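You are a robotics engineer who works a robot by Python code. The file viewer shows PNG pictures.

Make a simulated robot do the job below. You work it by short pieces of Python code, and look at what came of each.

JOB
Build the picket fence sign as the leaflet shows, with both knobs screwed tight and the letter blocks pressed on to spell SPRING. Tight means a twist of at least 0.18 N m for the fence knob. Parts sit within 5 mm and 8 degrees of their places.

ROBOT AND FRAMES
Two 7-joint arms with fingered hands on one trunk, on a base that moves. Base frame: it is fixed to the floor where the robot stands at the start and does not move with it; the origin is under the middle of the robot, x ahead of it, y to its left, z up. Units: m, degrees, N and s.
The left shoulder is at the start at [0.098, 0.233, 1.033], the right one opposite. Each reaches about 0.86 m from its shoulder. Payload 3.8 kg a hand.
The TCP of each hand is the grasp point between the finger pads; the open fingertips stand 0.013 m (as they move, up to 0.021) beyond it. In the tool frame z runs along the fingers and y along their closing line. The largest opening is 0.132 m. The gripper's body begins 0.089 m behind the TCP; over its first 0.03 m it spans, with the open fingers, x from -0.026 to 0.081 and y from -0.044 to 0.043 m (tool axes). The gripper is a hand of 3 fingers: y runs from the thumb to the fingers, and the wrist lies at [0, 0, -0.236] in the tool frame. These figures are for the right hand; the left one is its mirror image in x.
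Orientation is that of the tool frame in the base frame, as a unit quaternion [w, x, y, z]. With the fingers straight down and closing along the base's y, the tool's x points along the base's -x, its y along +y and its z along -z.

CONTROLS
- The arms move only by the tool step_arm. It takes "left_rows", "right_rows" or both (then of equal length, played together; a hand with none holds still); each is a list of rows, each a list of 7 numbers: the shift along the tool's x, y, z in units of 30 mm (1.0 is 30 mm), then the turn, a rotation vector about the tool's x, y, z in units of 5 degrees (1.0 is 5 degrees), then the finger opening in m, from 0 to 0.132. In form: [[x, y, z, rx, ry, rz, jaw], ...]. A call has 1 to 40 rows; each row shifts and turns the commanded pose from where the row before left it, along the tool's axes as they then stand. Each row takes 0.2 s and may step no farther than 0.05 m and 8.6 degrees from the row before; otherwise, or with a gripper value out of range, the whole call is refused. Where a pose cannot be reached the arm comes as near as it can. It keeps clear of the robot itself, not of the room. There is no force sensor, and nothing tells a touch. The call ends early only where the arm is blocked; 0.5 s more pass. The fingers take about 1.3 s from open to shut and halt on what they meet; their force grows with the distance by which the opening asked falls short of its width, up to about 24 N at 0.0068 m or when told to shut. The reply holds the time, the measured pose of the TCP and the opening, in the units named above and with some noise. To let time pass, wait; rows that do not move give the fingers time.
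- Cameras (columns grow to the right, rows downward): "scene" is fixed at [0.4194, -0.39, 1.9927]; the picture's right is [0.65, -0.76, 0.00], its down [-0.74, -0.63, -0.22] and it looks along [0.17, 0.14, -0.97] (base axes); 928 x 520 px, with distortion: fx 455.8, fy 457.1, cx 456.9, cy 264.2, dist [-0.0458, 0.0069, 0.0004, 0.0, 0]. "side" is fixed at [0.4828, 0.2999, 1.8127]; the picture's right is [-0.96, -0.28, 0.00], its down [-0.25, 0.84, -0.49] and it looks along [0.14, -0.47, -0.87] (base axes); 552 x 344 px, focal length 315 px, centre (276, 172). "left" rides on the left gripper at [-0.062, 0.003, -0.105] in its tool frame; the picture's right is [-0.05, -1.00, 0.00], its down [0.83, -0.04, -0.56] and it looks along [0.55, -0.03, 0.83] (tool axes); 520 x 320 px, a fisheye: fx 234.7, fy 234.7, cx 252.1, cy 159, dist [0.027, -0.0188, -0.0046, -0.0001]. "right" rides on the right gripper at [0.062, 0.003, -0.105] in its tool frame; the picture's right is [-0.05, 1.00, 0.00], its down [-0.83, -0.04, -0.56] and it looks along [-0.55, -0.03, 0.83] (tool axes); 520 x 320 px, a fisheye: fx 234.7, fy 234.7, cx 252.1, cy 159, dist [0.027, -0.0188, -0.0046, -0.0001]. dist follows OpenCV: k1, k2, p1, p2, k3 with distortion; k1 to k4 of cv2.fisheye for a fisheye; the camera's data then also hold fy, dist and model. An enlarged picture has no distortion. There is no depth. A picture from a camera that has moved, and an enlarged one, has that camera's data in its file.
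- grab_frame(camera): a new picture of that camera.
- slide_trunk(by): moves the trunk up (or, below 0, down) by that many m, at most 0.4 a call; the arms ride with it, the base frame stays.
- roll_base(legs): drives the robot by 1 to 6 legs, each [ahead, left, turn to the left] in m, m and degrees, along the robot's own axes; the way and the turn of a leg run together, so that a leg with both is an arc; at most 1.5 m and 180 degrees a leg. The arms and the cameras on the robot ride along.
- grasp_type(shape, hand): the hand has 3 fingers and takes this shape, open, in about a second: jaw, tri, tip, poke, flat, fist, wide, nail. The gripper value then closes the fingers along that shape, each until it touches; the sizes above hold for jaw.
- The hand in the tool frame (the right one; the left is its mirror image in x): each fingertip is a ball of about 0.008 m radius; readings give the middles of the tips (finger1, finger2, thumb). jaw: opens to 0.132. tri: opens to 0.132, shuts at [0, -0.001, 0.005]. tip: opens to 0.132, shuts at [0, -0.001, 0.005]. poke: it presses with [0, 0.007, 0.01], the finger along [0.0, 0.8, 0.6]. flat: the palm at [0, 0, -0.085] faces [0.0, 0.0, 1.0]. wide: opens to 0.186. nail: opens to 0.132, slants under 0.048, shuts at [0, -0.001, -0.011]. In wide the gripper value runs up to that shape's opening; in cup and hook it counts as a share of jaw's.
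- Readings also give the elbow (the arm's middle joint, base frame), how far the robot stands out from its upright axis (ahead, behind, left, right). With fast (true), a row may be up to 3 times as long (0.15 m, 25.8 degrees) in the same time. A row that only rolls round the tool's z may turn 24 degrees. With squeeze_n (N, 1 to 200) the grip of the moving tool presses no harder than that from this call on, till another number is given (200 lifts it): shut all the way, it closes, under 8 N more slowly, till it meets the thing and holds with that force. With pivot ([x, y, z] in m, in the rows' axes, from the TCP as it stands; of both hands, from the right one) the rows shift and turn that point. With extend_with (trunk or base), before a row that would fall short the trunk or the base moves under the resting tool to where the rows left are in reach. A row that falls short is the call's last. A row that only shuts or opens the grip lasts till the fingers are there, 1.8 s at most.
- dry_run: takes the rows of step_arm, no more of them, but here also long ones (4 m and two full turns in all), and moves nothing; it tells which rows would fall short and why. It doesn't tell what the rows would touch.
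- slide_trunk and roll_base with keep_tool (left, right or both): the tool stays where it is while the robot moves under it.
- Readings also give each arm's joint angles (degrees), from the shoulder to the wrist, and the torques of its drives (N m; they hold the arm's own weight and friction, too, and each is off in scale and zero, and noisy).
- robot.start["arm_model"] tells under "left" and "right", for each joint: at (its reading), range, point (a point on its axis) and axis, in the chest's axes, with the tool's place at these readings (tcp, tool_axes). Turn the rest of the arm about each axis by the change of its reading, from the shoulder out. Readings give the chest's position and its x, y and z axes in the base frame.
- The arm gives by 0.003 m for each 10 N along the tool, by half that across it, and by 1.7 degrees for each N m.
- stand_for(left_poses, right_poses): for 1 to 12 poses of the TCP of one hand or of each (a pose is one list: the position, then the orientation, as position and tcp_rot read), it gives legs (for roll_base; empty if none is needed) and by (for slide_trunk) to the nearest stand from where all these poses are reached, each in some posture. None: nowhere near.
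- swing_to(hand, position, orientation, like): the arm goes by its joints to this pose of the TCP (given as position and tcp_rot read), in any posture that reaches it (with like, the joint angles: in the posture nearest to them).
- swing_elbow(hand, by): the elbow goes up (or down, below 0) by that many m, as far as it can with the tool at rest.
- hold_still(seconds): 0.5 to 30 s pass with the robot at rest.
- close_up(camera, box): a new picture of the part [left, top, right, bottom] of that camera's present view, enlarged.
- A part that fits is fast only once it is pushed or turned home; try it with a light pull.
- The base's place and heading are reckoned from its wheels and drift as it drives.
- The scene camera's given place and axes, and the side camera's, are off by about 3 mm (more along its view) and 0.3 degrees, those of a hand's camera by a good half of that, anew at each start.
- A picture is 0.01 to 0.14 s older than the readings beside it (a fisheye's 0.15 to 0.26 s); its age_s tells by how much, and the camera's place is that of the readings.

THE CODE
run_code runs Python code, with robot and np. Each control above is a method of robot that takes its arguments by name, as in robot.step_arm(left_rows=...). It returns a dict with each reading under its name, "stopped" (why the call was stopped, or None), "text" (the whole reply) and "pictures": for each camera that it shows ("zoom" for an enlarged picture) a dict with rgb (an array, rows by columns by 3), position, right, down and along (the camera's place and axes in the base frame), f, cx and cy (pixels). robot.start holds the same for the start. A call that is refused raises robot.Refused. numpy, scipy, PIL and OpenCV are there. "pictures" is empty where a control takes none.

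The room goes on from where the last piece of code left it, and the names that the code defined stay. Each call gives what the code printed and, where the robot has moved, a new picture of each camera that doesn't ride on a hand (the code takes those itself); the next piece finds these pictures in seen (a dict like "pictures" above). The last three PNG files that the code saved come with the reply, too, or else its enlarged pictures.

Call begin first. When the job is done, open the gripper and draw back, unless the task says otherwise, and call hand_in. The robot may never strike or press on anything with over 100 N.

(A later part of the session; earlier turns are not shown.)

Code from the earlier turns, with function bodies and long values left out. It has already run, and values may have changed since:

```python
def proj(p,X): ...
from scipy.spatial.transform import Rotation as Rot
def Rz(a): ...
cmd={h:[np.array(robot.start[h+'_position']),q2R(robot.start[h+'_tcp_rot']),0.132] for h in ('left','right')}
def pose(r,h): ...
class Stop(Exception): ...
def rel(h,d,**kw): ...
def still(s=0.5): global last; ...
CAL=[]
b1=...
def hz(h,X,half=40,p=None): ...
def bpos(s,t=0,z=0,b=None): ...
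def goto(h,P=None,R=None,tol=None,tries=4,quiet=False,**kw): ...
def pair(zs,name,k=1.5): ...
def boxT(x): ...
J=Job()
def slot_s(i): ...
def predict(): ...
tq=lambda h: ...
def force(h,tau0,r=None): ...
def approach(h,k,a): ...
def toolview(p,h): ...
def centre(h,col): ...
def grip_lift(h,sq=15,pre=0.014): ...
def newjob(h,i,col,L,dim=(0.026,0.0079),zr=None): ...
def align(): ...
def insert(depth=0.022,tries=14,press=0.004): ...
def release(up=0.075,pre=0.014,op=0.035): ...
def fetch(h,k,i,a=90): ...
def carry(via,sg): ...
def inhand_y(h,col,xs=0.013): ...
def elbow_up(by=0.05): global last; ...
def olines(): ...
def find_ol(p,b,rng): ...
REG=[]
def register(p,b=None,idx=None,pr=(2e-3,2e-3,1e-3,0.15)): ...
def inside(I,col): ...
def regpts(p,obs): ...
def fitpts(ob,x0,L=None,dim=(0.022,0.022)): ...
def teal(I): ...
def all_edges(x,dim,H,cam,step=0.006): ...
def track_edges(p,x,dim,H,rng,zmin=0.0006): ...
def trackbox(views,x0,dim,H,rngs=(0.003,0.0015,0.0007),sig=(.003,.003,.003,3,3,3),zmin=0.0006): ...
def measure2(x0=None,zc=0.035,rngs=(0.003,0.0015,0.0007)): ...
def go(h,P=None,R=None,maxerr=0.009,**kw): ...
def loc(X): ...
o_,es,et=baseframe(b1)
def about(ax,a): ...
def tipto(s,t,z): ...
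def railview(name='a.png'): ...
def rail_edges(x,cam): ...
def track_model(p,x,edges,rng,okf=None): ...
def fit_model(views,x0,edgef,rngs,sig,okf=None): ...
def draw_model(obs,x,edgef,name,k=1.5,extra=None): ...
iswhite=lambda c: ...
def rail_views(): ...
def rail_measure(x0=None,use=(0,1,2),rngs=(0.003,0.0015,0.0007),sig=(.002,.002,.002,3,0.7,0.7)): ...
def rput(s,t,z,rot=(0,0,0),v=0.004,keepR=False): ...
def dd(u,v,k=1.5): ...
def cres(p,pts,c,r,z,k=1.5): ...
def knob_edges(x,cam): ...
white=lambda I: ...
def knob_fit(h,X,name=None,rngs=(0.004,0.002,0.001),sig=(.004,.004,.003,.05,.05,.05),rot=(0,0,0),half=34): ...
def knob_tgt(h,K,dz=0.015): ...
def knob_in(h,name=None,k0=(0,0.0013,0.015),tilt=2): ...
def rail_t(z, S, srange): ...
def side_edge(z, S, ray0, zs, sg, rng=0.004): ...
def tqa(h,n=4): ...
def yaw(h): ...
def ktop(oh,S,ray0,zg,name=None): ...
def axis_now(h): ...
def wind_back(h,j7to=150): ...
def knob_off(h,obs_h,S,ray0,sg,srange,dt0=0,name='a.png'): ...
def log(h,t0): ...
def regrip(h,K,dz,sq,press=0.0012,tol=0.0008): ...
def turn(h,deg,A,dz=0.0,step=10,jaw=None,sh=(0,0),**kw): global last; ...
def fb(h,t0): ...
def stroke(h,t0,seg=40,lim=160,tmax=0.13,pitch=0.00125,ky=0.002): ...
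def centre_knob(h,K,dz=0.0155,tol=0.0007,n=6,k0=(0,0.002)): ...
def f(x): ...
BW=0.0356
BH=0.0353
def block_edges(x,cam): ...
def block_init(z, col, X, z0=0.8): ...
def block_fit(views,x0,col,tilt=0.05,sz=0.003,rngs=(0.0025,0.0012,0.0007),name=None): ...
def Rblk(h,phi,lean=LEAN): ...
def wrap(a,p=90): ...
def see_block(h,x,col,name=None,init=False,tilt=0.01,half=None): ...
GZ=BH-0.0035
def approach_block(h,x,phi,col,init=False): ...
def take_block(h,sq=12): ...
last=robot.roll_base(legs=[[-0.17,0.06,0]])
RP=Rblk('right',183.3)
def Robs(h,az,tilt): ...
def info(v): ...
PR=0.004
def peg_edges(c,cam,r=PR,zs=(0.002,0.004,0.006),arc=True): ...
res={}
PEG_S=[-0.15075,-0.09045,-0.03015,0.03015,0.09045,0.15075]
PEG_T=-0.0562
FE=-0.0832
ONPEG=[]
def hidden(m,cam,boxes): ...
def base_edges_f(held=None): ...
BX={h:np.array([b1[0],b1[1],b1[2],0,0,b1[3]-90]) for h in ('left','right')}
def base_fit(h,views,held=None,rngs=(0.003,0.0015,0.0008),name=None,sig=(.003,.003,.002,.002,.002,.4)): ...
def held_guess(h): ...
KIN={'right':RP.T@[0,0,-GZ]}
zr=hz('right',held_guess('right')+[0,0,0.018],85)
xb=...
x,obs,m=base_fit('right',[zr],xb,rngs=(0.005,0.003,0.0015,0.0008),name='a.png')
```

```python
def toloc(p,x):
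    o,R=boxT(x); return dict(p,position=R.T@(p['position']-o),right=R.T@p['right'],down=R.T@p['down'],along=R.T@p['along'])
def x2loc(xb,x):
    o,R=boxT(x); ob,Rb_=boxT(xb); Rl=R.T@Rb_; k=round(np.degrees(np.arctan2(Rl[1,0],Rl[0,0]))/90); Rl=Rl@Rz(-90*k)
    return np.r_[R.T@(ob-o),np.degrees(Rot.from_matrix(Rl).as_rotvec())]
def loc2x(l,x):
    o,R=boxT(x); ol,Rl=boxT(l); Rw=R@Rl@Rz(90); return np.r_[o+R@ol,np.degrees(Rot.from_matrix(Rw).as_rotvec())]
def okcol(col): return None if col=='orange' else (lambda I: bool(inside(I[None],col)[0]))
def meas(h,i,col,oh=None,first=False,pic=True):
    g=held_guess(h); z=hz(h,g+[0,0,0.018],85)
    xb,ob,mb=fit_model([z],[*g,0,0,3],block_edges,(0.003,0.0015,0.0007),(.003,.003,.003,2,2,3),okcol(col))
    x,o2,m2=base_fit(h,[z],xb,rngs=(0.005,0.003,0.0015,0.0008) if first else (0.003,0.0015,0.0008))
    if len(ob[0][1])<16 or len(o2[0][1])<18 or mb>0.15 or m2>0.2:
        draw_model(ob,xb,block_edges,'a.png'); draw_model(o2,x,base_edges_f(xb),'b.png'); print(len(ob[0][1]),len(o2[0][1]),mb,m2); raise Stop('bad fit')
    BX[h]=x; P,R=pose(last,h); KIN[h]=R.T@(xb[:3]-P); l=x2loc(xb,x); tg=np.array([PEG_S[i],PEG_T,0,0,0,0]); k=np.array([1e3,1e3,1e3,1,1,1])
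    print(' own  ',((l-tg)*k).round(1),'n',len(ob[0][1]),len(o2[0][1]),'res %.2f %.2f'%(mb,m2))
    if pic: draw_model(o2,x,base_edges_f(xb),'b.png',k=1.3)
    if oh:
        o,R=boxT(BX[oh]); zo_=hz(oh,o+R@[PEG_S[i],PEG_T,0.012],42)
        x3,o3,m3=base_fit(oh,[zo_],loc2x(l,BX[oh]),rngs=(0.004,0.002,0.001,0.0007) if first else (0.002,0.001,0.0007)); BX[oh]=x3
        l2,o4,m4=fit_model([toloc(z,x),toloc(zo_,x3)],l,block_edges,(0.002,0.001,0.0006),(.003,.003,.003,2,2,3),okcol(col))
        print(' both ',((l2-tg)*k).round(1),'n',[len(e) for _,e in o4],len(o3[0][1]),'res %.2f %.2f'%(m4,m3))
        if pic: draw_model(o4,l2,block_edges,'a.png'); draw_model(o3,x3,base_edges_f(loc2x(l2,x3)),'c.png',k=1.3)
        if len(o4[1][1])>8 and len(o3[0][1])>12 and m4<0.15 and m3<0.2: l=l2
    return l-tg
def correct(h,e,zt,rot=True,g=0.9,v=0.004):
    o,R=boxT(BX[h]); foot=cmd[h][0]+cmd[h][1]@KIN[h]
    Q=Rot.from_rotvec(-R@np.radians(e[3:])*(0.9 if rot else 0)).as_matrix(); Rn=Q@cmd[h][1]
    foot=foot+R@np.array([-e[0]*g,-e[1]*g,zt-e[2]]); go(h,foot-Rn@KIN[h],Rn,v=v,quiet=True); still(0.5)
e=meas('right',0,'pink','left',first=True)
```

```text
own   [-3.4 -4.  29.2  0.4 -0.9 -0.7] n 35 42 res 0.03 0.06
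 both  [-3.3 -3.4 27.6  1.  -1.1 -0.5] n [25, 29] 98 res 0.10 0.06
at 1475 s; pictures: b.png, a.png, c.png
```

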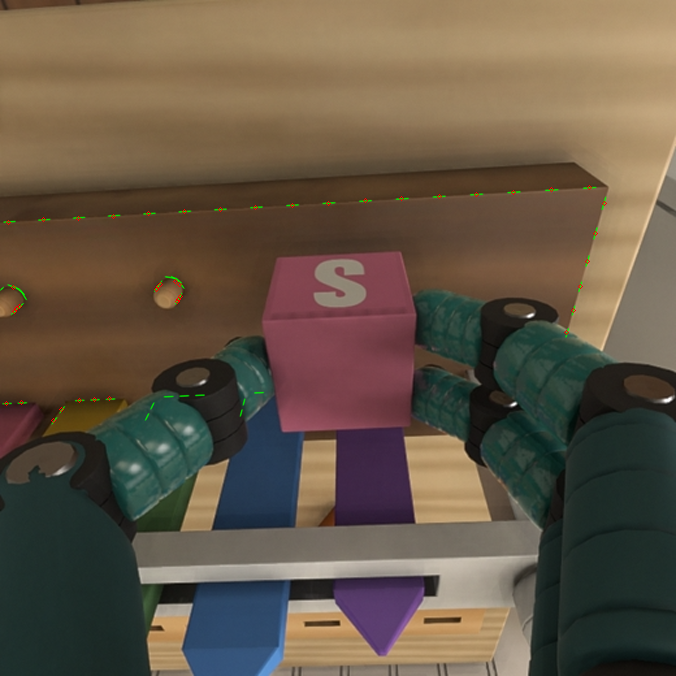

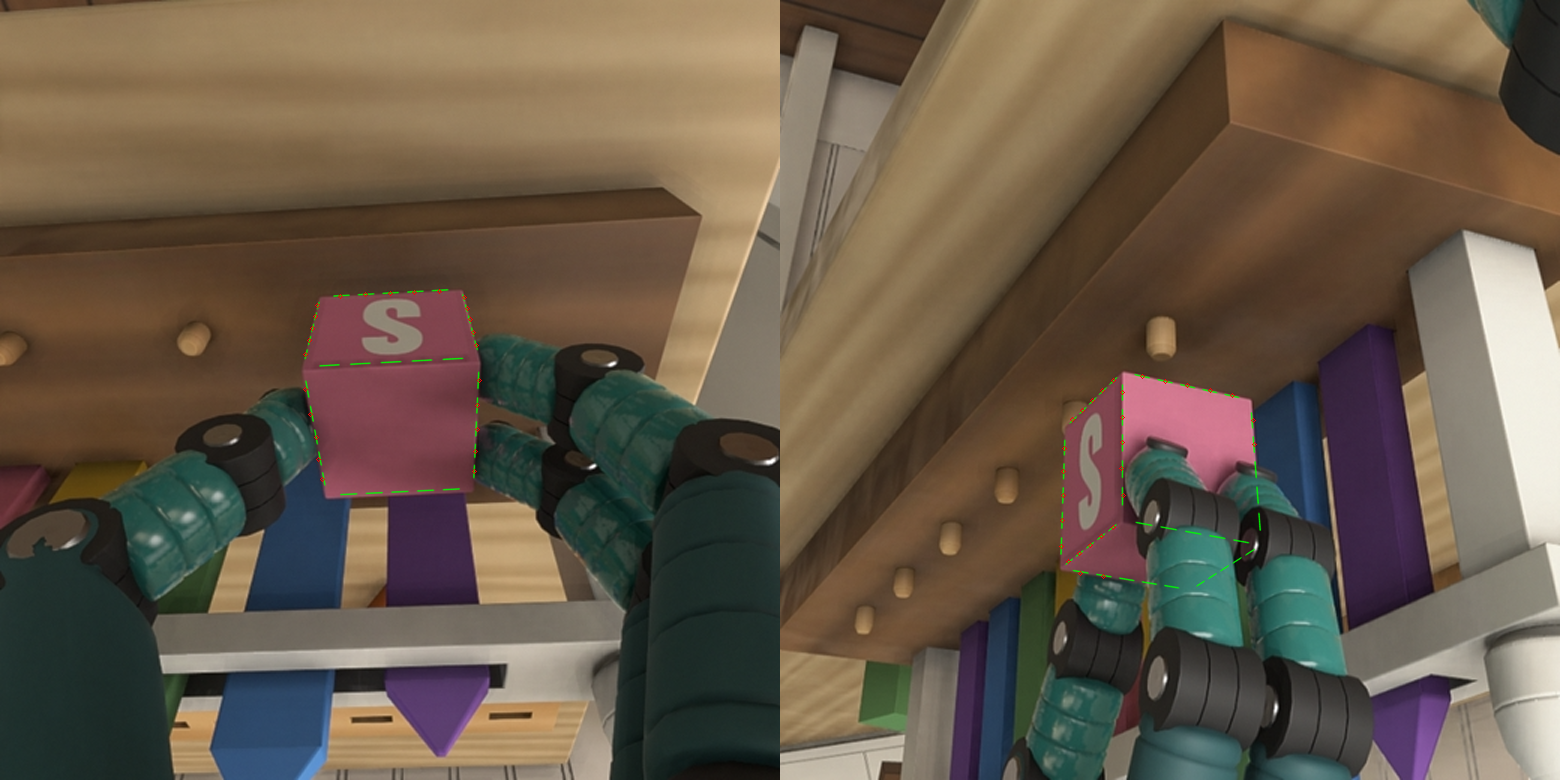

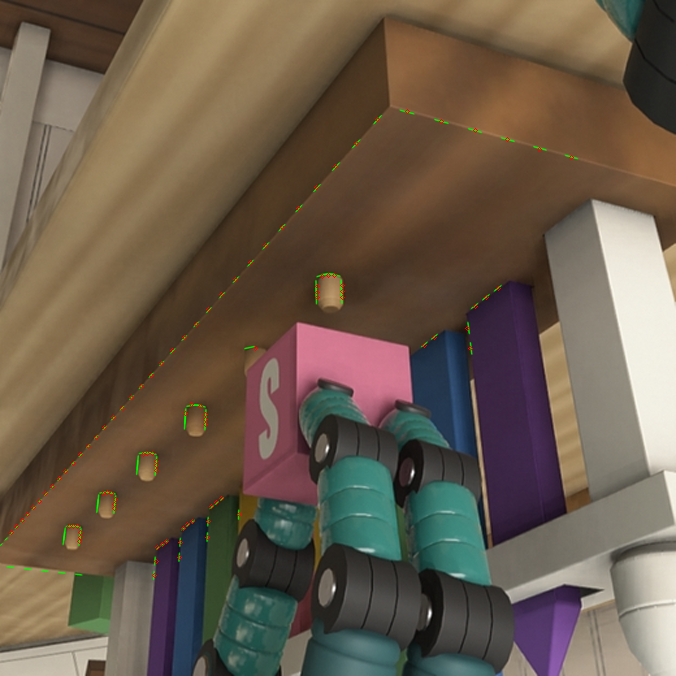

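```python
correct('right',e,0.018); e=meas('right',0,'pink','left',pic=False)
for it in range(5):
    correct('right',e,0.0135,rot=abs(e[3:]).max()>0.8,g=0.7); e=meas('right',0,'pink','left')
    if np.hypot(e[0],e[1])<0.0007: break
print(last['right_joint angles'])
```

```text
own   [-0.2 -1.4 21.3 -0.4  0.3 -0.6] n 35 36 res 0.03 0.04
 both  [-0.4 -0.6 19.4 -0.7  0.2 -0.5] n [29, 29] 100 res 0.07 0.07
 own   [ 1.7 -2.  16.1 -0.5  0.3 -0.5] n 34 42 res 0.03 0.04
 both  [ 1.6 -1.3 14.3 -0.7  0.1 -0.6] n [28, 28] 96 res 0.08 0.07
 own   [ 0.3 -0.9 15.  -0.4  0.2 -0.5] n 35 36 res 0.03 0.04
 both  [ 0.2 -0.  13.2 -0.6  0.2 -0.5] n [30, 28] 96 res 0.06 0.07
[149.6, 19.6, -102.8, 72.9, -59.2, 72.2, 162.4]
at 1479 s; pictures: scene, side, b.png, a.png, c.png
```

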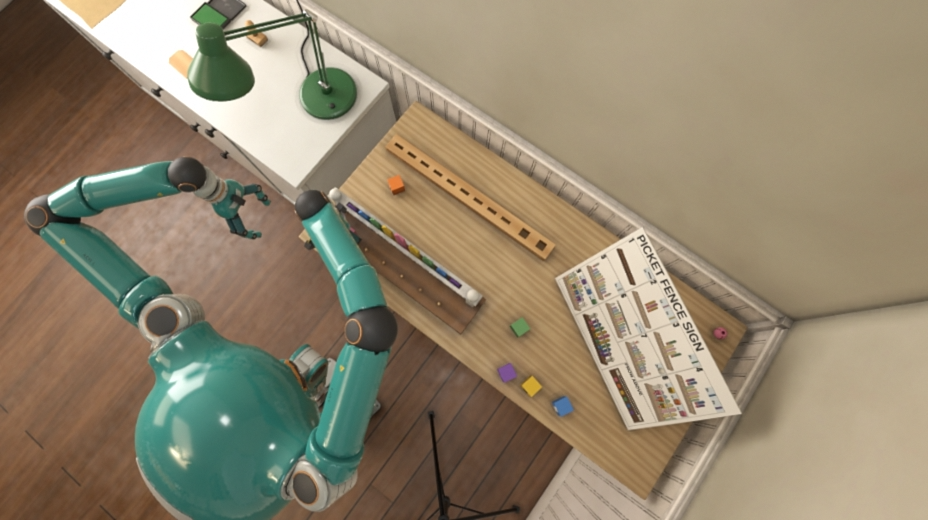

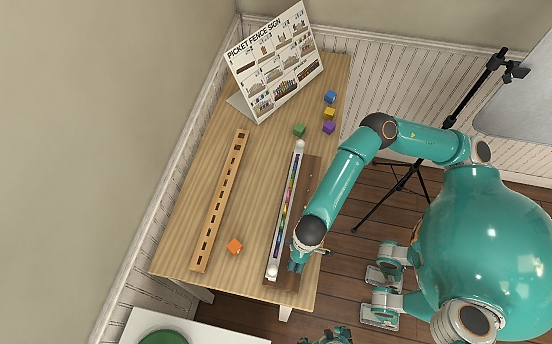

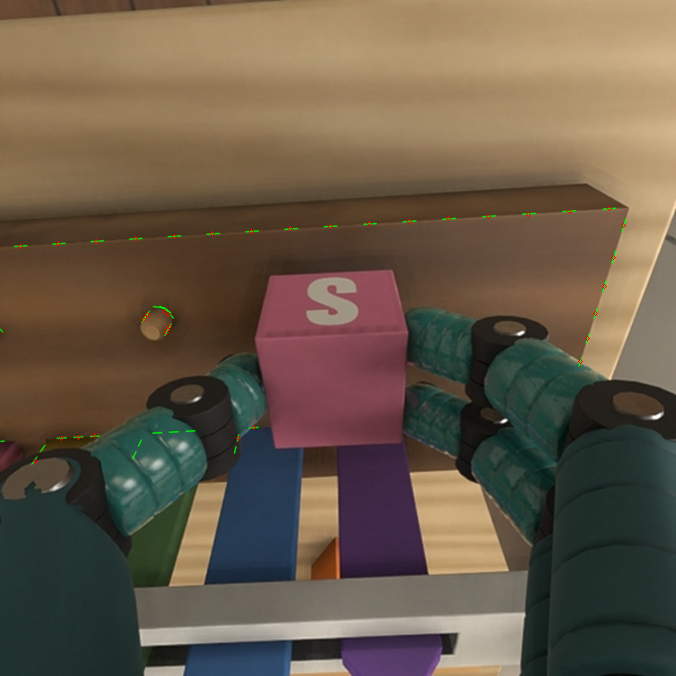

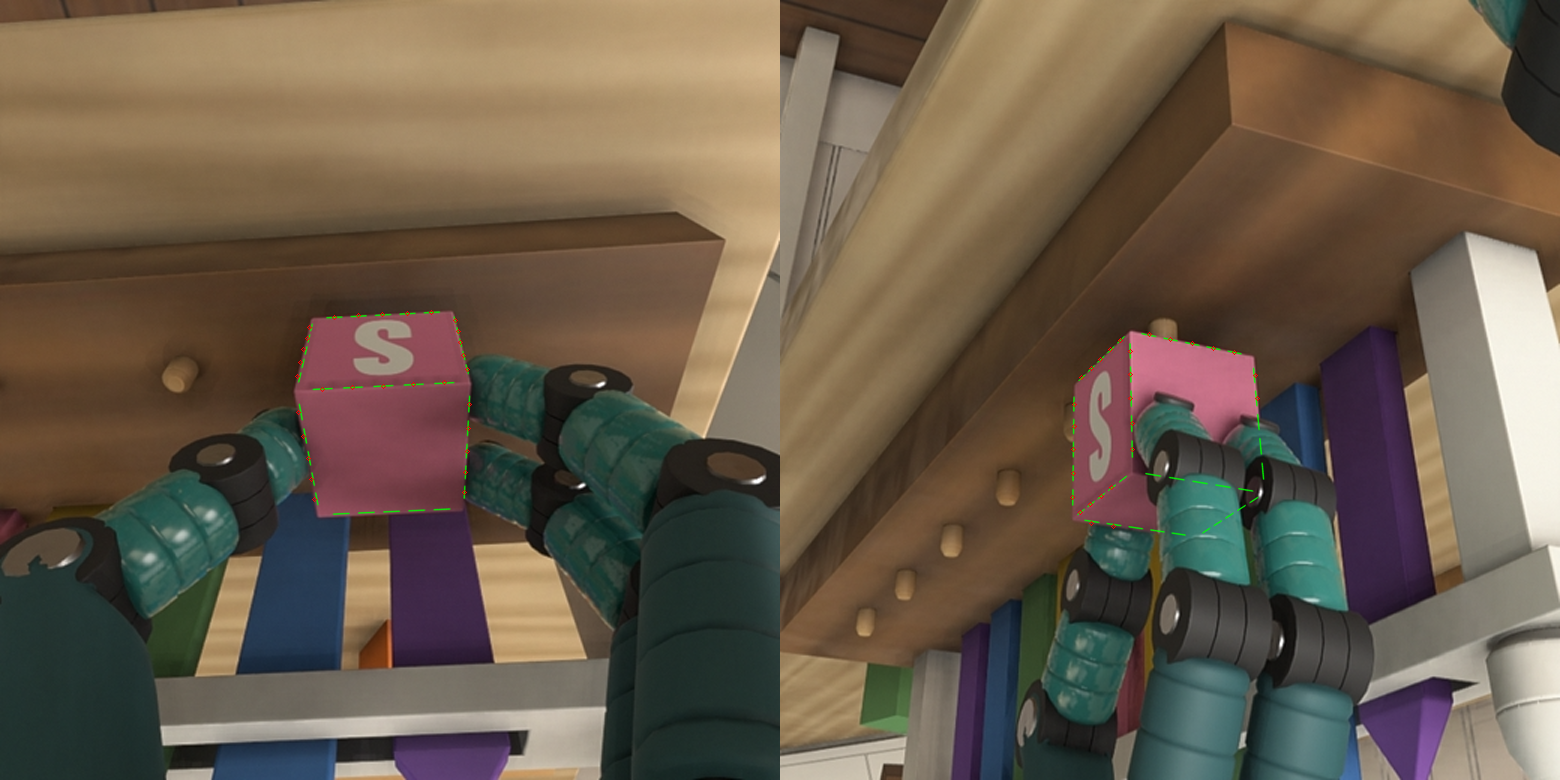

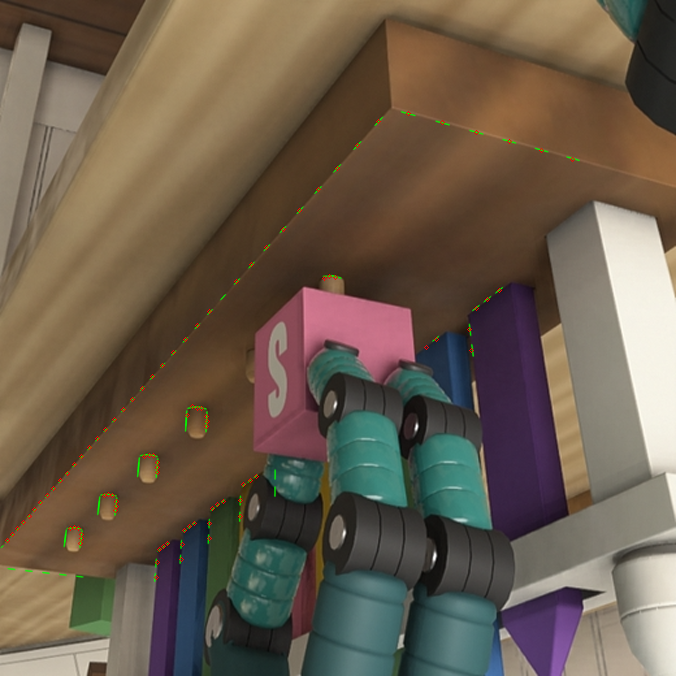

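```python
t0=tqa('right',2)
for it in range(9):
    rel('right',[0,0,-0.0018],quiet=True); still(0.5); F=force('right',t0); print('F',F.round(1),'cz %.4f'%cmd['right'][0][2],pose(last,'right')[0],last['right_gripper_width'])
    e=meas('right',0,'pink','left',pic=False)
    if F[2]<-4 or e[2]<0.0005: break
e=meas('right',0,'pink','left')
```

```text
F [ 0.  -0.1  0.4] cz 0.8748 [0.4931 0.0557 0.8753] 0.0321
 own   [-0.5 -1.4 12.8 -0.4  0.2 -0.5] n 35 34 res 0.04 0.02
 both  [-0.7 -0.7 11.2 -0.7  0.3 -0.5] n [33, 28] 92 res 0.06 0.06
F [-0.1 -0.1  0.2] cz 0.8730 [0.4939 0.0547 0.8747] 0.0321
 own   [-0.5 -1.3 11.5 -0.4  0.2 -0.6] n 35 30 res 0.02 0.01
 both  [-0.7 -0.6  9.6 -0.8  0.3 -0.6] n [30, 28] 91 res 0.07 0.07
F [-0.4  0.1  0.6] cz 0.8712 [0.4925 0.0556 0.8702] 0.0321
 own   [-0.3 -1.   8.2  0.1  0.2 -0.5] n 33 31 res 0.04 0.03
 both  [-0.5 -0.1  6.2 -0.2  0.1 -0.7] n [21, 29] 91 res 0.04 0.08
F [ 0.1  0.2 -0.2] cz 0.8694 [0.4947 0.0555 0.8698] 0.032
 own   [-0.4 -0.4  6.5 -0.6  0.1 -0.5] n 34 30 res 0.03 0.05
 both  [-0.6  0.4  4.7 -0.9  0.1 -0.6] n [28, 28] 91 res 0.07 0.06
F [-0.2  0.1  0.4] cz 0.8676 [0.4948 0.0541 0.8682] 0.032
 own   [-0.4 -0.4  5.3 -0.4  0.1 -0.5] n 35 30 res 0.03 0.05
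 both  [-0.6  0.3  3.5 -0.8  0.  -0.6] n [29, 28] 92 res 0.06 0.07
F [-0.4 -0.1 -0.7] cz 0.8658 [0.4943 0.0542 0.8661] 0.032
 own   [ 0.1 -0.9  3.2 -0.2  0.3 -0.4] n 35 34 res 0.02 0.04
 both  [-0.  -0.2  1.4 -0.4  0.2 -0.5] n [30, 29] 92 res 0.06 0.06
F [-0.3 -0.7 -2.7] cz 0.8640 [0.4942 0.0546 0.8648] 0.032
 own   [-0.3 -0.6  2.1  0.5  0.1 -0.3] n 35 33 res 0.05 0.07
 both  [-0.4  0.2  0.5  0.3  0.  -0.5] n [34, 29] 91 res 0.07 0.06
 own   [-0.2 -0.6  2.1  0.5 -0.  -0.5] n 34 35 res 0.04 0.04
 both  [-0.4  0.2  0.5  0.3  0.  -0.6] n [30, 29] 90 res 0.06 0.06
at 1488 s; pictures: scene, side, b.png, a.png, c.png
```

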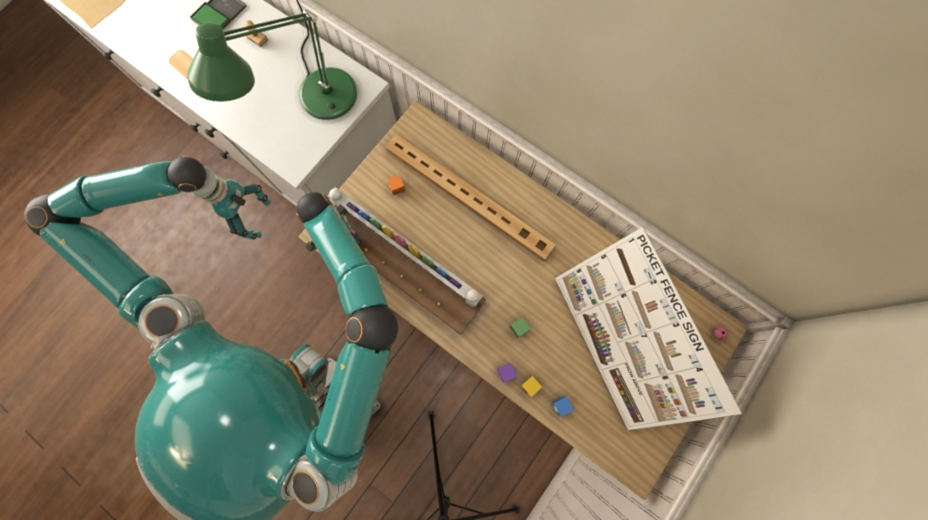

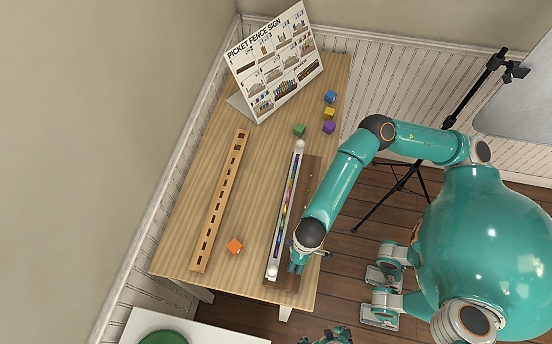

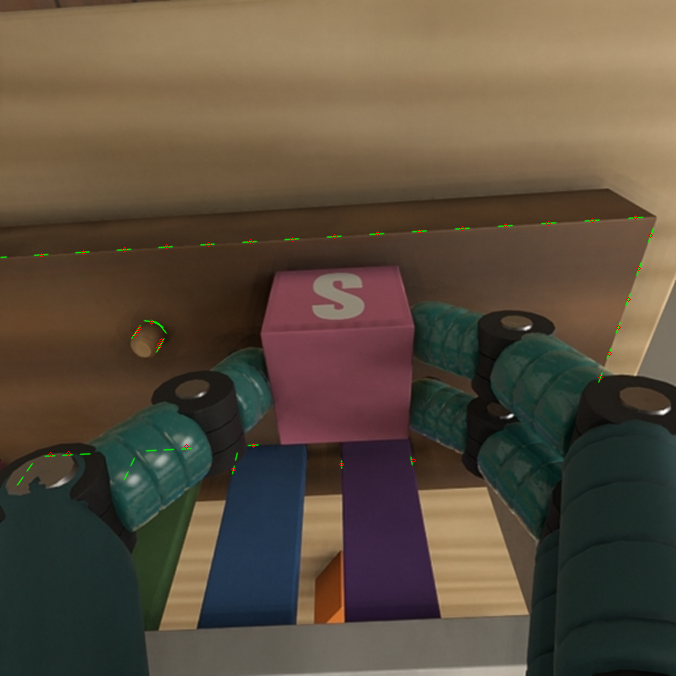

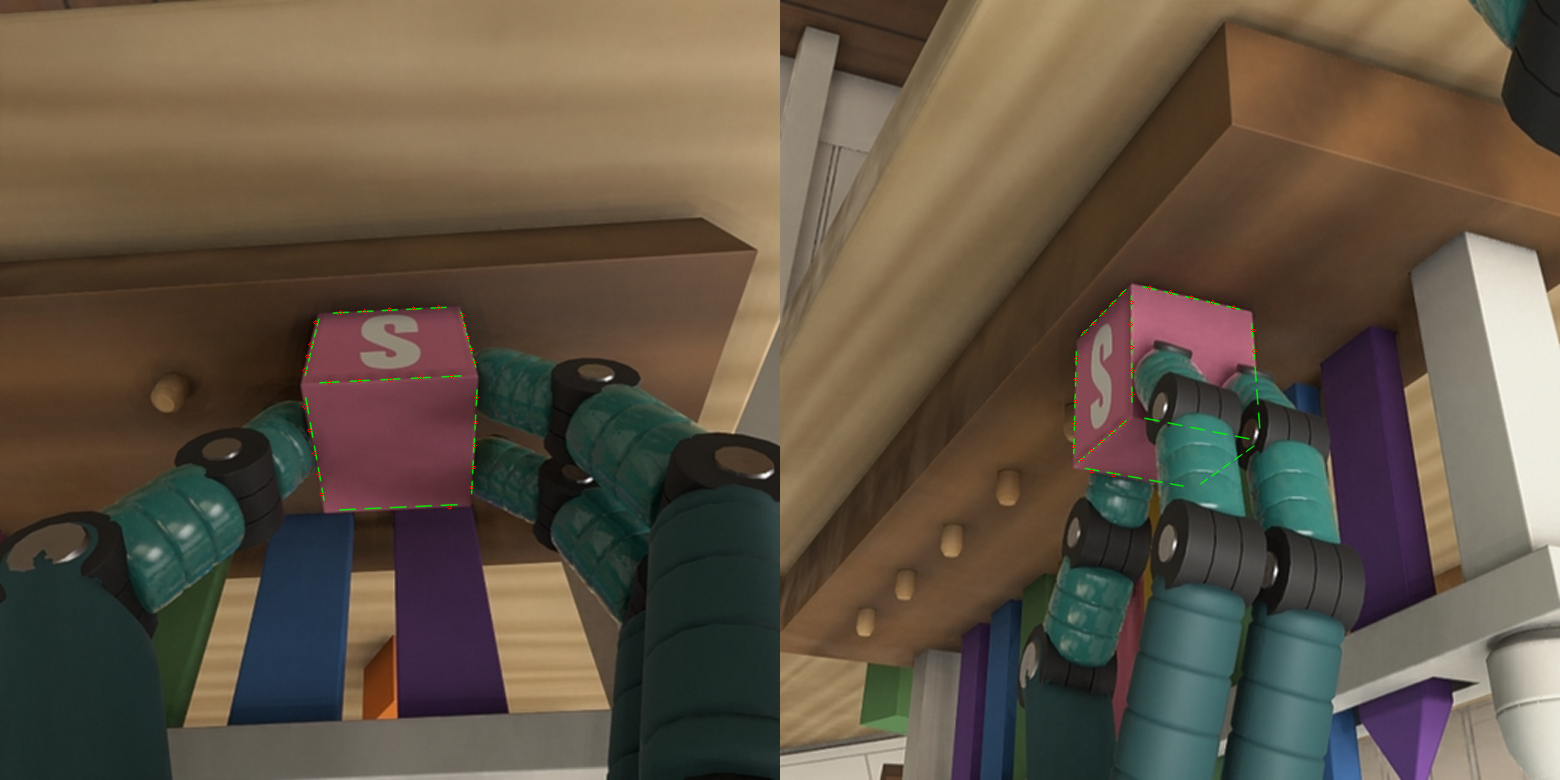

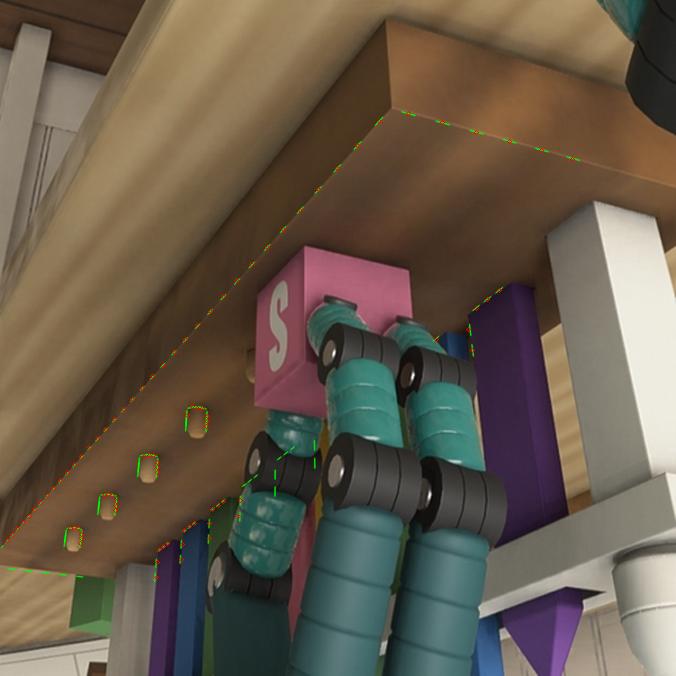

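```python
go('right',jaw=0.0,squeeze_n=22,quiet=True); cz0=cmd['right'][0][2]
for it in range(6):
    rel('right',[0,0,-0.0013],quiet=True); still(0.5); F=force('right',t0); print('F',F.round(1),'cz %.4f'%cmd['right'][0][2],pose(last,'right')[0],last['right_gripper_width'])
    e=meas('right',0,'pink','left',pic=False)
    if F[2]<-14: break
zpress=hz('left',boxT(BX['left'])[0]+boxT(BX['left'])[1]@[PEG_S[0],PEG_T,0.008],20)
for it in range(9):
    rel('right',[0,0,0.0013],quiet=True); still(0.5); F=force('right',t0); print('up F',F.round(1),'cz %.4f'%cmd['right'][0][2],pose(last,'right')[0])
    if F[2]>-3: e=meas('right',0,'pink','left',pic=False)
    if F[2]>2 or e[2]>0.0015: break
zpull=hz('left',boxT(BX['left'])[0]+boxT(BX['left'])[1]@[PEG_S[0],PEG_T,0.008],20); pair([zpress,zpull],'a.png')
```

```text
F [-0.3  0.1 -4.5] cz 0.8627 [0.4942 0.0546 0.8645] 0.0321
 own   [-0.3 -0.6  2.   0.5 -0.  -0.5] n 34 32 res 0.04 0.05
 both  [-0.3  0.1  0.6  0.4 -0.3 -0.6] n [35, 29] 90 res 0.09 0.07
F [ 1.3  1.9 -6.8] cz 0.8614 [0.4943 0.0547 0.8643] 0.0321
 own   [-0.3 -0.5  1.9  0.5 -0.1 -0.5] n 34 33 res 0.02 0.04
 both  [-0.5  0.2  0.5  0.4 -0.1 -0.5] n [34, 29] 91 res 0.08 0.07
F [ 1.6  1.9 -6.5] cz 0.8601 [0.4943 0.0547 0.8643] 0.0321
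 own   [-0.2 -0.6  2.   0.5 -0.1 -0.5] n 34 31 res 0.03 0.05
 both  [-0.4  0.2  0.5  0.3 -0.1 -0.6] n [33, 30] 90 res 0.09 0.07
F [ 0.5  0.9 -9.5] cz 0.8588 [0.4943 0.0554 0.8639] 0.0323
 own   [-0.1 -0.6  2.   0.6 -0.  -0.6] n 34 32 res 0.02 0.04
 both  [-0.4  0.2  0.5  0.5  0.  -0.4] n [35, 29] 88 res 0.09 0.07
F [  1.    0.9 -12.6] cz 0.8575 [0.4943 0.0554 0.8637] 0.0324
 own   [-0.2 -0.6  2.1  0.6  0.1 -0.4] n 34 30 res 0.04 0.05
 both  [-0.3  0.2  0.5  0.3 -0.  -0.5] n [34, 29] 87 res 0.08 0.06
F [  1.2   1.  -14.2] cz 0.8562 [0.4943 0.0554 0.8636] 0.033
 own   [-0.2 -0.6  2.   0.6 -0.1 -0.5] n 34 31 res 0.03 0.05
 both  [-0.3  0.2  0.5  0.4 -0.1 -0.5] n [34, 29] 87 res 0.09 0.07
up F [  1.1   0.9 -12.3] cz 0.8575 [0.4943 0.0554 0.8636]
up F [  0.7   0.6 -10.1] cz 0.8588 [0.4943 0.0554 0.8637]
up F [ 0.4  0.3 -8.5] cz 0.8601 [0.4943 0.0554 0.8638]
up F [ 1.1 -1.3 -7. ] cz 0.8614 [0.4943 0.0553 0.8639]
up F [ 0.8 -2.  -3.6] cz 0.8627 [0.4943 0.0553 0.8642]
up F [ 1.4 -2.9 -1.2] cz 0.8640 [0.4944 0.0552 0.8643]
 own   [-0.2 -0.6  2.   0.5  0.1 -0.4] n 35 33 res 0.03 0.03
 both  [-0.3  0.2  0.4  0.3  0.1 -0.6] n [35, 28] 88 res 0.08 0.06
up F [ 1.6 -3.2  0. ] cz 0.8653 [0.4942 0.0551 0.8655]
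 own   [-0.3 -0.6  2.   0.5  0.2 -0.4] n 35 32 res 0.05 0.03
 both  [-0.4  0.1  0.5  0.4  0.1 -0.6] n [35, 29] 87 res 0.09 0.09
up F [ 1.2 -3.2  2.6] cz 0.8666 [0.4941 0.055  0.8657]
 own   [-0.2 -0.6  2.2  0.5  0.2 -0.3] n 35 33 res 0.04 0.04
 both  [-0.4  0.2  0.5  0.4  0.4 -0.5] n [35, 27] 84 res 0.07 0.06
at 1500 s; pictures: scene, side, a.png
```

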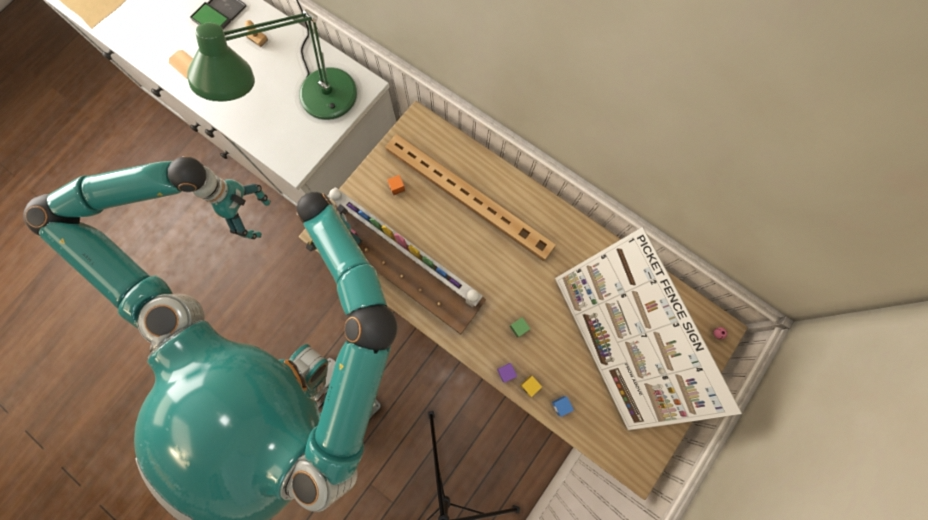

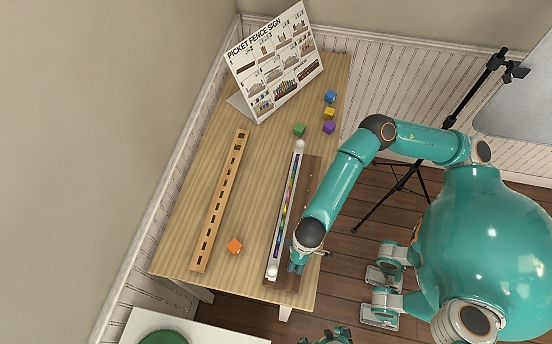

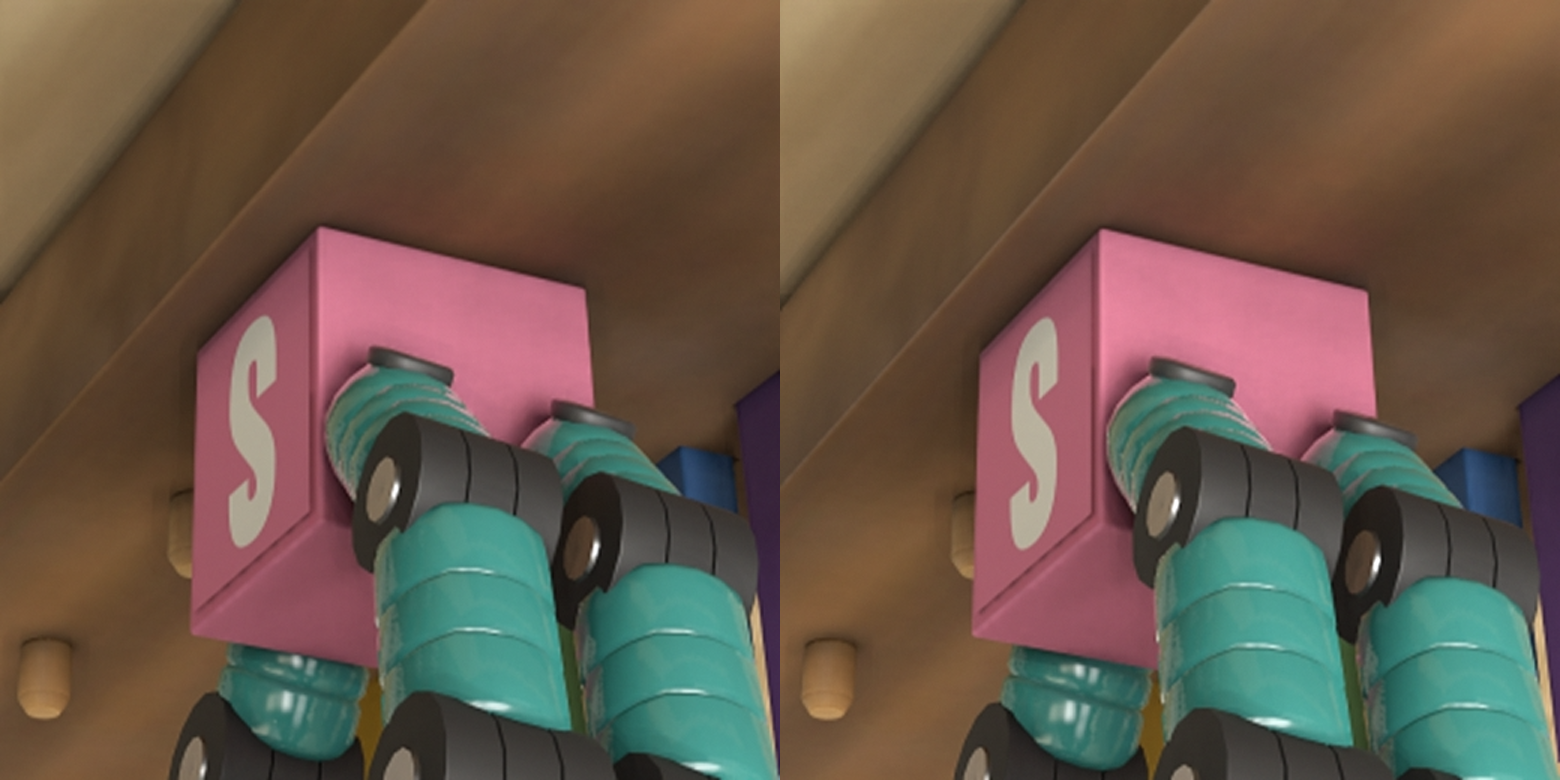

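```python
for it in range(5):
    F=force('right',t0); d=np.r_[-F[:2]*0.00025,np.clip((2.6-F[2])*0.0003,-0.001,0.001)]
    rel('right',d,quiet=True); ta=tqa('right',2); F=force('right',t0); print('F',F.round(1),cmd['right'][0],pose(last,'right')[0])
    e=meas('right',0,'pink','left',pic=False); print('   base z',BX['left'][2].round(4))
    if (np.linalg.norm(F[:2])<1.2 and F[2]>1.8) or e[2]>0.0015: break
```

```text
F [2.7 1.  1.4] [0.495  0.0554 0.8666] [0.4942 0.0554 0.8657]
 own   [-0.2 -0.6  2.1  0.5  0.1 -0.5] n 35 34 res 0.03 0.03
 both  [-0.3  0.1  0.6  0.3  0.1 -0.6] n [35, 30] 88 res 0.09 0.06
   base z 0.8337
F [1.1 0.5 3. ] [0.4944 0.0551 0.867 ] [0.4941 0.0554 0.8657]
 own   [-0.1 -0.6  2.1  0.5  0.1 -0.5] n 34 32 res 0.03 0.07
 both  [-0.4  0.2  0.5  0.3  0.3 -0.4] n [34, 28] 89 res 0.07 0.06
   base z 0.8339
F [-1.4  2.9  3.6] [0.4941 0.055  0.8669] [0.4936 0.0544 0.8654]
 own   [-0.2 -0.6  2.1  0.6  0.  -0.5] n 34 36 res 0.04 0.06
 both  [-0.4  0.1  0.6  0.4 -0.  -0.6] n [35, 30] 85 res 0.08 0.07
   base z 0.8338
F [ 0.7 -0.3  0.4] [0.4944 0.0543 0.8666] [0.4938 0.055  0.8674]
 own   [-0.1 -0.3  2.7  0.1  0.6 -0.5] n 35 35 res 0.04 0.04
 both  [-0.2  0.4  1.5 -0.4  0.5 -0.8] n [35, 29] 88 res 0.12 0.06
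   base z 0.8342
F [ 0.2 -0.3 -0.3] [0.4943 0.0543 0.8673] [0.4948 0.0544 0.8685]
 own   [ 0.2 -0.3  4.3  0.   0.4 -0.6] n 35 32 res 0.03 0.05
 both  [ 0.   0.3  2.7 -0.3  0.5 -0.7] n [35, 28] 89 res 0.08 0.06
   base z 0.8336
at 1507 s; pictures: scene, side, 3396_zoom.png, 3401_zoom.png, 3403_zoom.png
```

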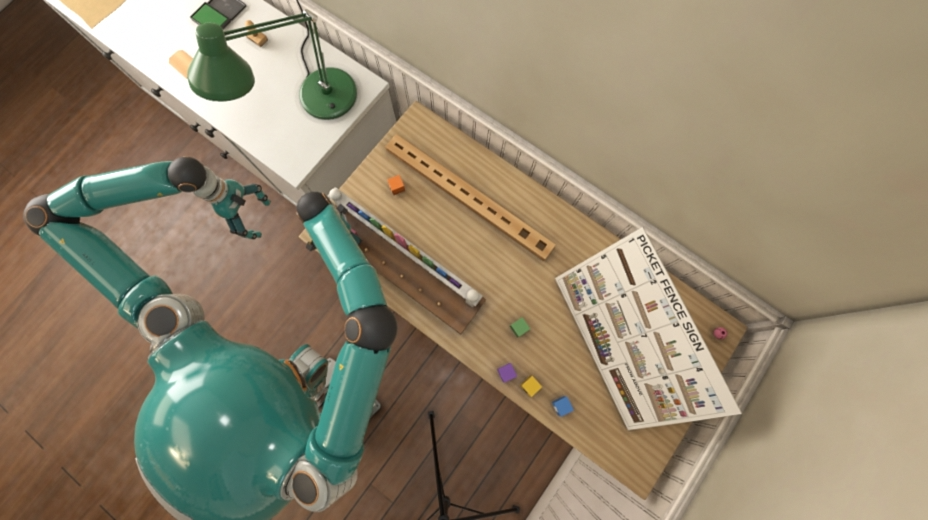

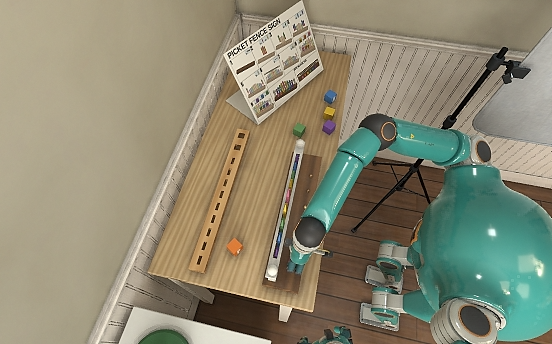

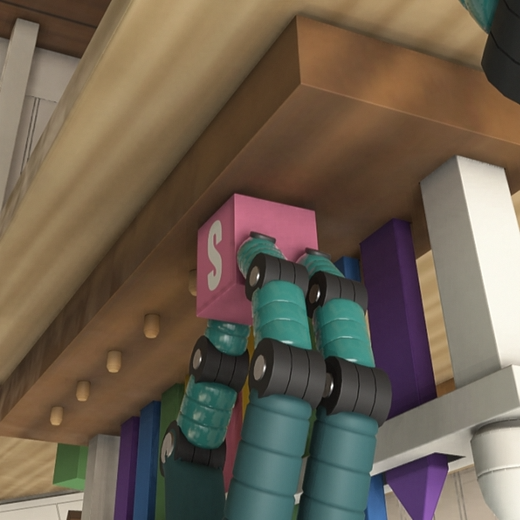

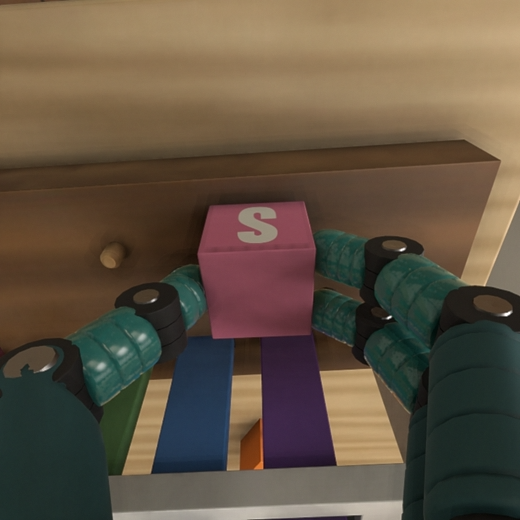

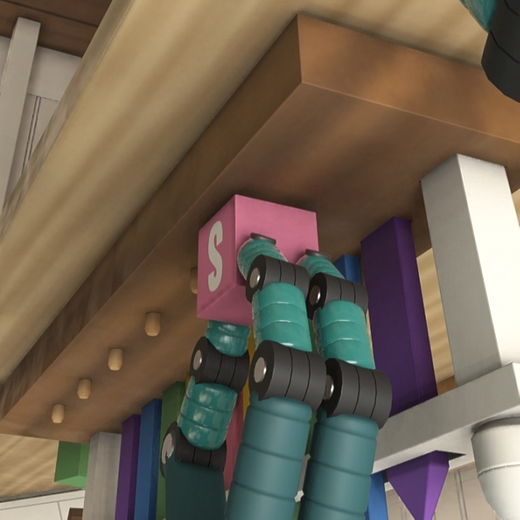

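```python
for it in range(12):
    F=force('right',t0); d=np.r_[-F[:2]*0.00012,-0.0011 if F[2]>-5 else -0.002]
    rel('right',d,quiet=True); still(0.5); F=force('right',t0); print('F',F.round(1),'cz %.4f'%cmd['right'][0][2],pose(last,'right')[0],last['right_gripper_width'])
    e=meas('right',0,'pink','left',pic=False)
    if F[2]<-21 or KIN['right'][2]<0.027: break
print(KIN['right'])
zpress2=hz('left',boxT(BX['left'])[0]+boxT(BX['left'])[1]@[PEG_S[0],PEG_T,0.008],20); pair([zpress,zpress2],'a.png')
```

```text
F [ 0.1 -0.1 -0.2] cz 0.8662 [0.4946 0.0547 0.8662] 0.0317
 own   [ 0.2 -0.3  3.   0.3  0.5 -0.6] n 34 33 res 0.03 0.05
 both  [-0.1  0.4  1.4  0.   0.5 -0.6] n [34, 28] 89 res 0.08 0.07
F [-0.6 -1.9  0.5] cz 0.8651 [0.493  0.0546 0.866 ] 0.0317
 own   [ 0.1 -0.7  2.9  0.6  0.8 -0.6] n 33 35 res 0.04 0.05
 both  [-0.  -0.   1.3  0.3  0.6 -0.7] n [28, 29] 85 res 0.05 0.07
F [-1.3  0.8 -0.5] cz 0.8640 [0.494  0.0545 0.864 ] 0.0317
 own   [-0.1 -0.9  1.9  0.7  0.1 -0.6] n 32 31 res 0.02 0.03
 both  [-0.3 -0.2  0.4  0.5  0.2 -0.6] n [32, 29] 85 res 0.06 0.06
F [-1.   0.3 -2.2] cz 0.8629 [0.4941 0.0546 0.8638] 0.0315
 own   [-0.1 -0.9  1.9  0.6  0.2 -0.5] n 33 29 res 0.04 0.04
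 both  [-0.3 -0.1  0.3  0.4  0.2 -0.6] n [32, 29] 87 res 0.11 0.06
F [-0.6  0.3 -3.8] cz 0.8618 [0.4941 0.0546 0.8637] 0.0319
 own   [-0.2 -0.9  1.7  0.6  0.1 -0.5] n 33 31 res 0.03 0.03
 both  [-0.3 -0.2  0.4  0.4  0.  -0.7] n [33, 29] 89 res 0.09 0.06
F [-0.3  0.7 -5.9] cz 0.8607 [0.4941 0.0546 0.8635] 0.0317
 own   [-0.1 -0.9  2.   0.6  0.1 -0.6] n 34 29 res 0.04 0.06
 both  [-0.3 -0.1  0.3  0.4  0.  -0.7] n [33, 29] 87 res 0.07 0.06
F [ 0.3  0.8 -9.7] cz 0.8587 [0.4938 0.0548 0.8643] 0.0321
 own   [-0.2 -0.9  1.9  0.6  0.1 -0.6] n 34 30 res 0.04 0.05
 both  [-0.1 -0.2  0.3  0.3 -0.3 -0.8] n [34, 29] 86 res 0.09 0.05
F [  0.4   1.2 -11.4] cz 0.8567 [0.4938 0.0549 0.8641] 0.0326
 own   [-0.1 -0.8  1.8  0.5  0.  -0.6] n 35 32 res 0.04 0.05
 both  [-0.2 -0.1  0.3  0.3 -0.  -0.7] n [34, 29] 90 res 0.08 0.08
clock: 1514.9
left_position: [0.3766, 0.2421, 0.8992]
left_tcp_rot: [0.069, 0.836, -0.533, 0.109]
left_gripper_width: 0.0696
left_shape: jaw
left_fingertips: [[-0.0118, 0.0429, 0.005], [0.0124, 0.0427, 0.0049], [0.0001, -0.0435, 0.0045]]
left_joint angles: [120.8, 121.1, -79.7, 131.3, -63.8, 76.5, 61.8]
left_joint torques: [4.46, 0.86, 4.61, -2.18, -0.08, -0.2, -0.08]
left_elbow: [0.0977, 0.4595, 1.1215]
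right_position: [0.4939, 0.055, 0.8638]
right_tcp_rot: [0.046, -0.031, 0.998, 0.011]
right_gripper_width: 0.0329
right_shape: jaw
right_fingertips: [[0.0116, 0.0232, 0.0048], [-0.0125, 0.022, 
right t=1514.9 [0.4939 0.055  0.8638] err mm [-0.7  0.9  9.1] deg [ 0.18 -0.21 -0.06] w 0.0329 q [148.8, 18.9, -104.2, 73.5, -59.6, 69.9, 163.0] el [ 0.37 -0.22  1.17] 
Traceback (most recent call last):
  File "code155", line 3, in <module>
    rel('right',d,quiet=True); still(0.5); F=force('right',t0); print('F',F.round(1),'cz %.4f'%cmd['right'][0][2],pose(last,'right')[0],last['right_gripper_width'])
    ~~~^^^^^^^^^^^^^^^^^^^^^^
  File "code10", line 34, in rel
    def rel(h,d,**kw): return go(h,cmd[h][0]+np.array(d,float),**kw)
                              ~~^^^^^^^^^^^^^^^^^^^^^^^^^^^^^^^^^^^^
  File "code71", line 8, in go
    print(r['text'][:600]); rep(r,h); cmd[h][:2]=pose(r,h); raise Stop('fell short')
                                                            ^^^^^^^^^^^^^^^^^^^^^^^^
Stop: fell short
at 1515 s; pictures: scene, side, 3446_zoom.png, 3450_zoom.png, 3452_zoom.png
```

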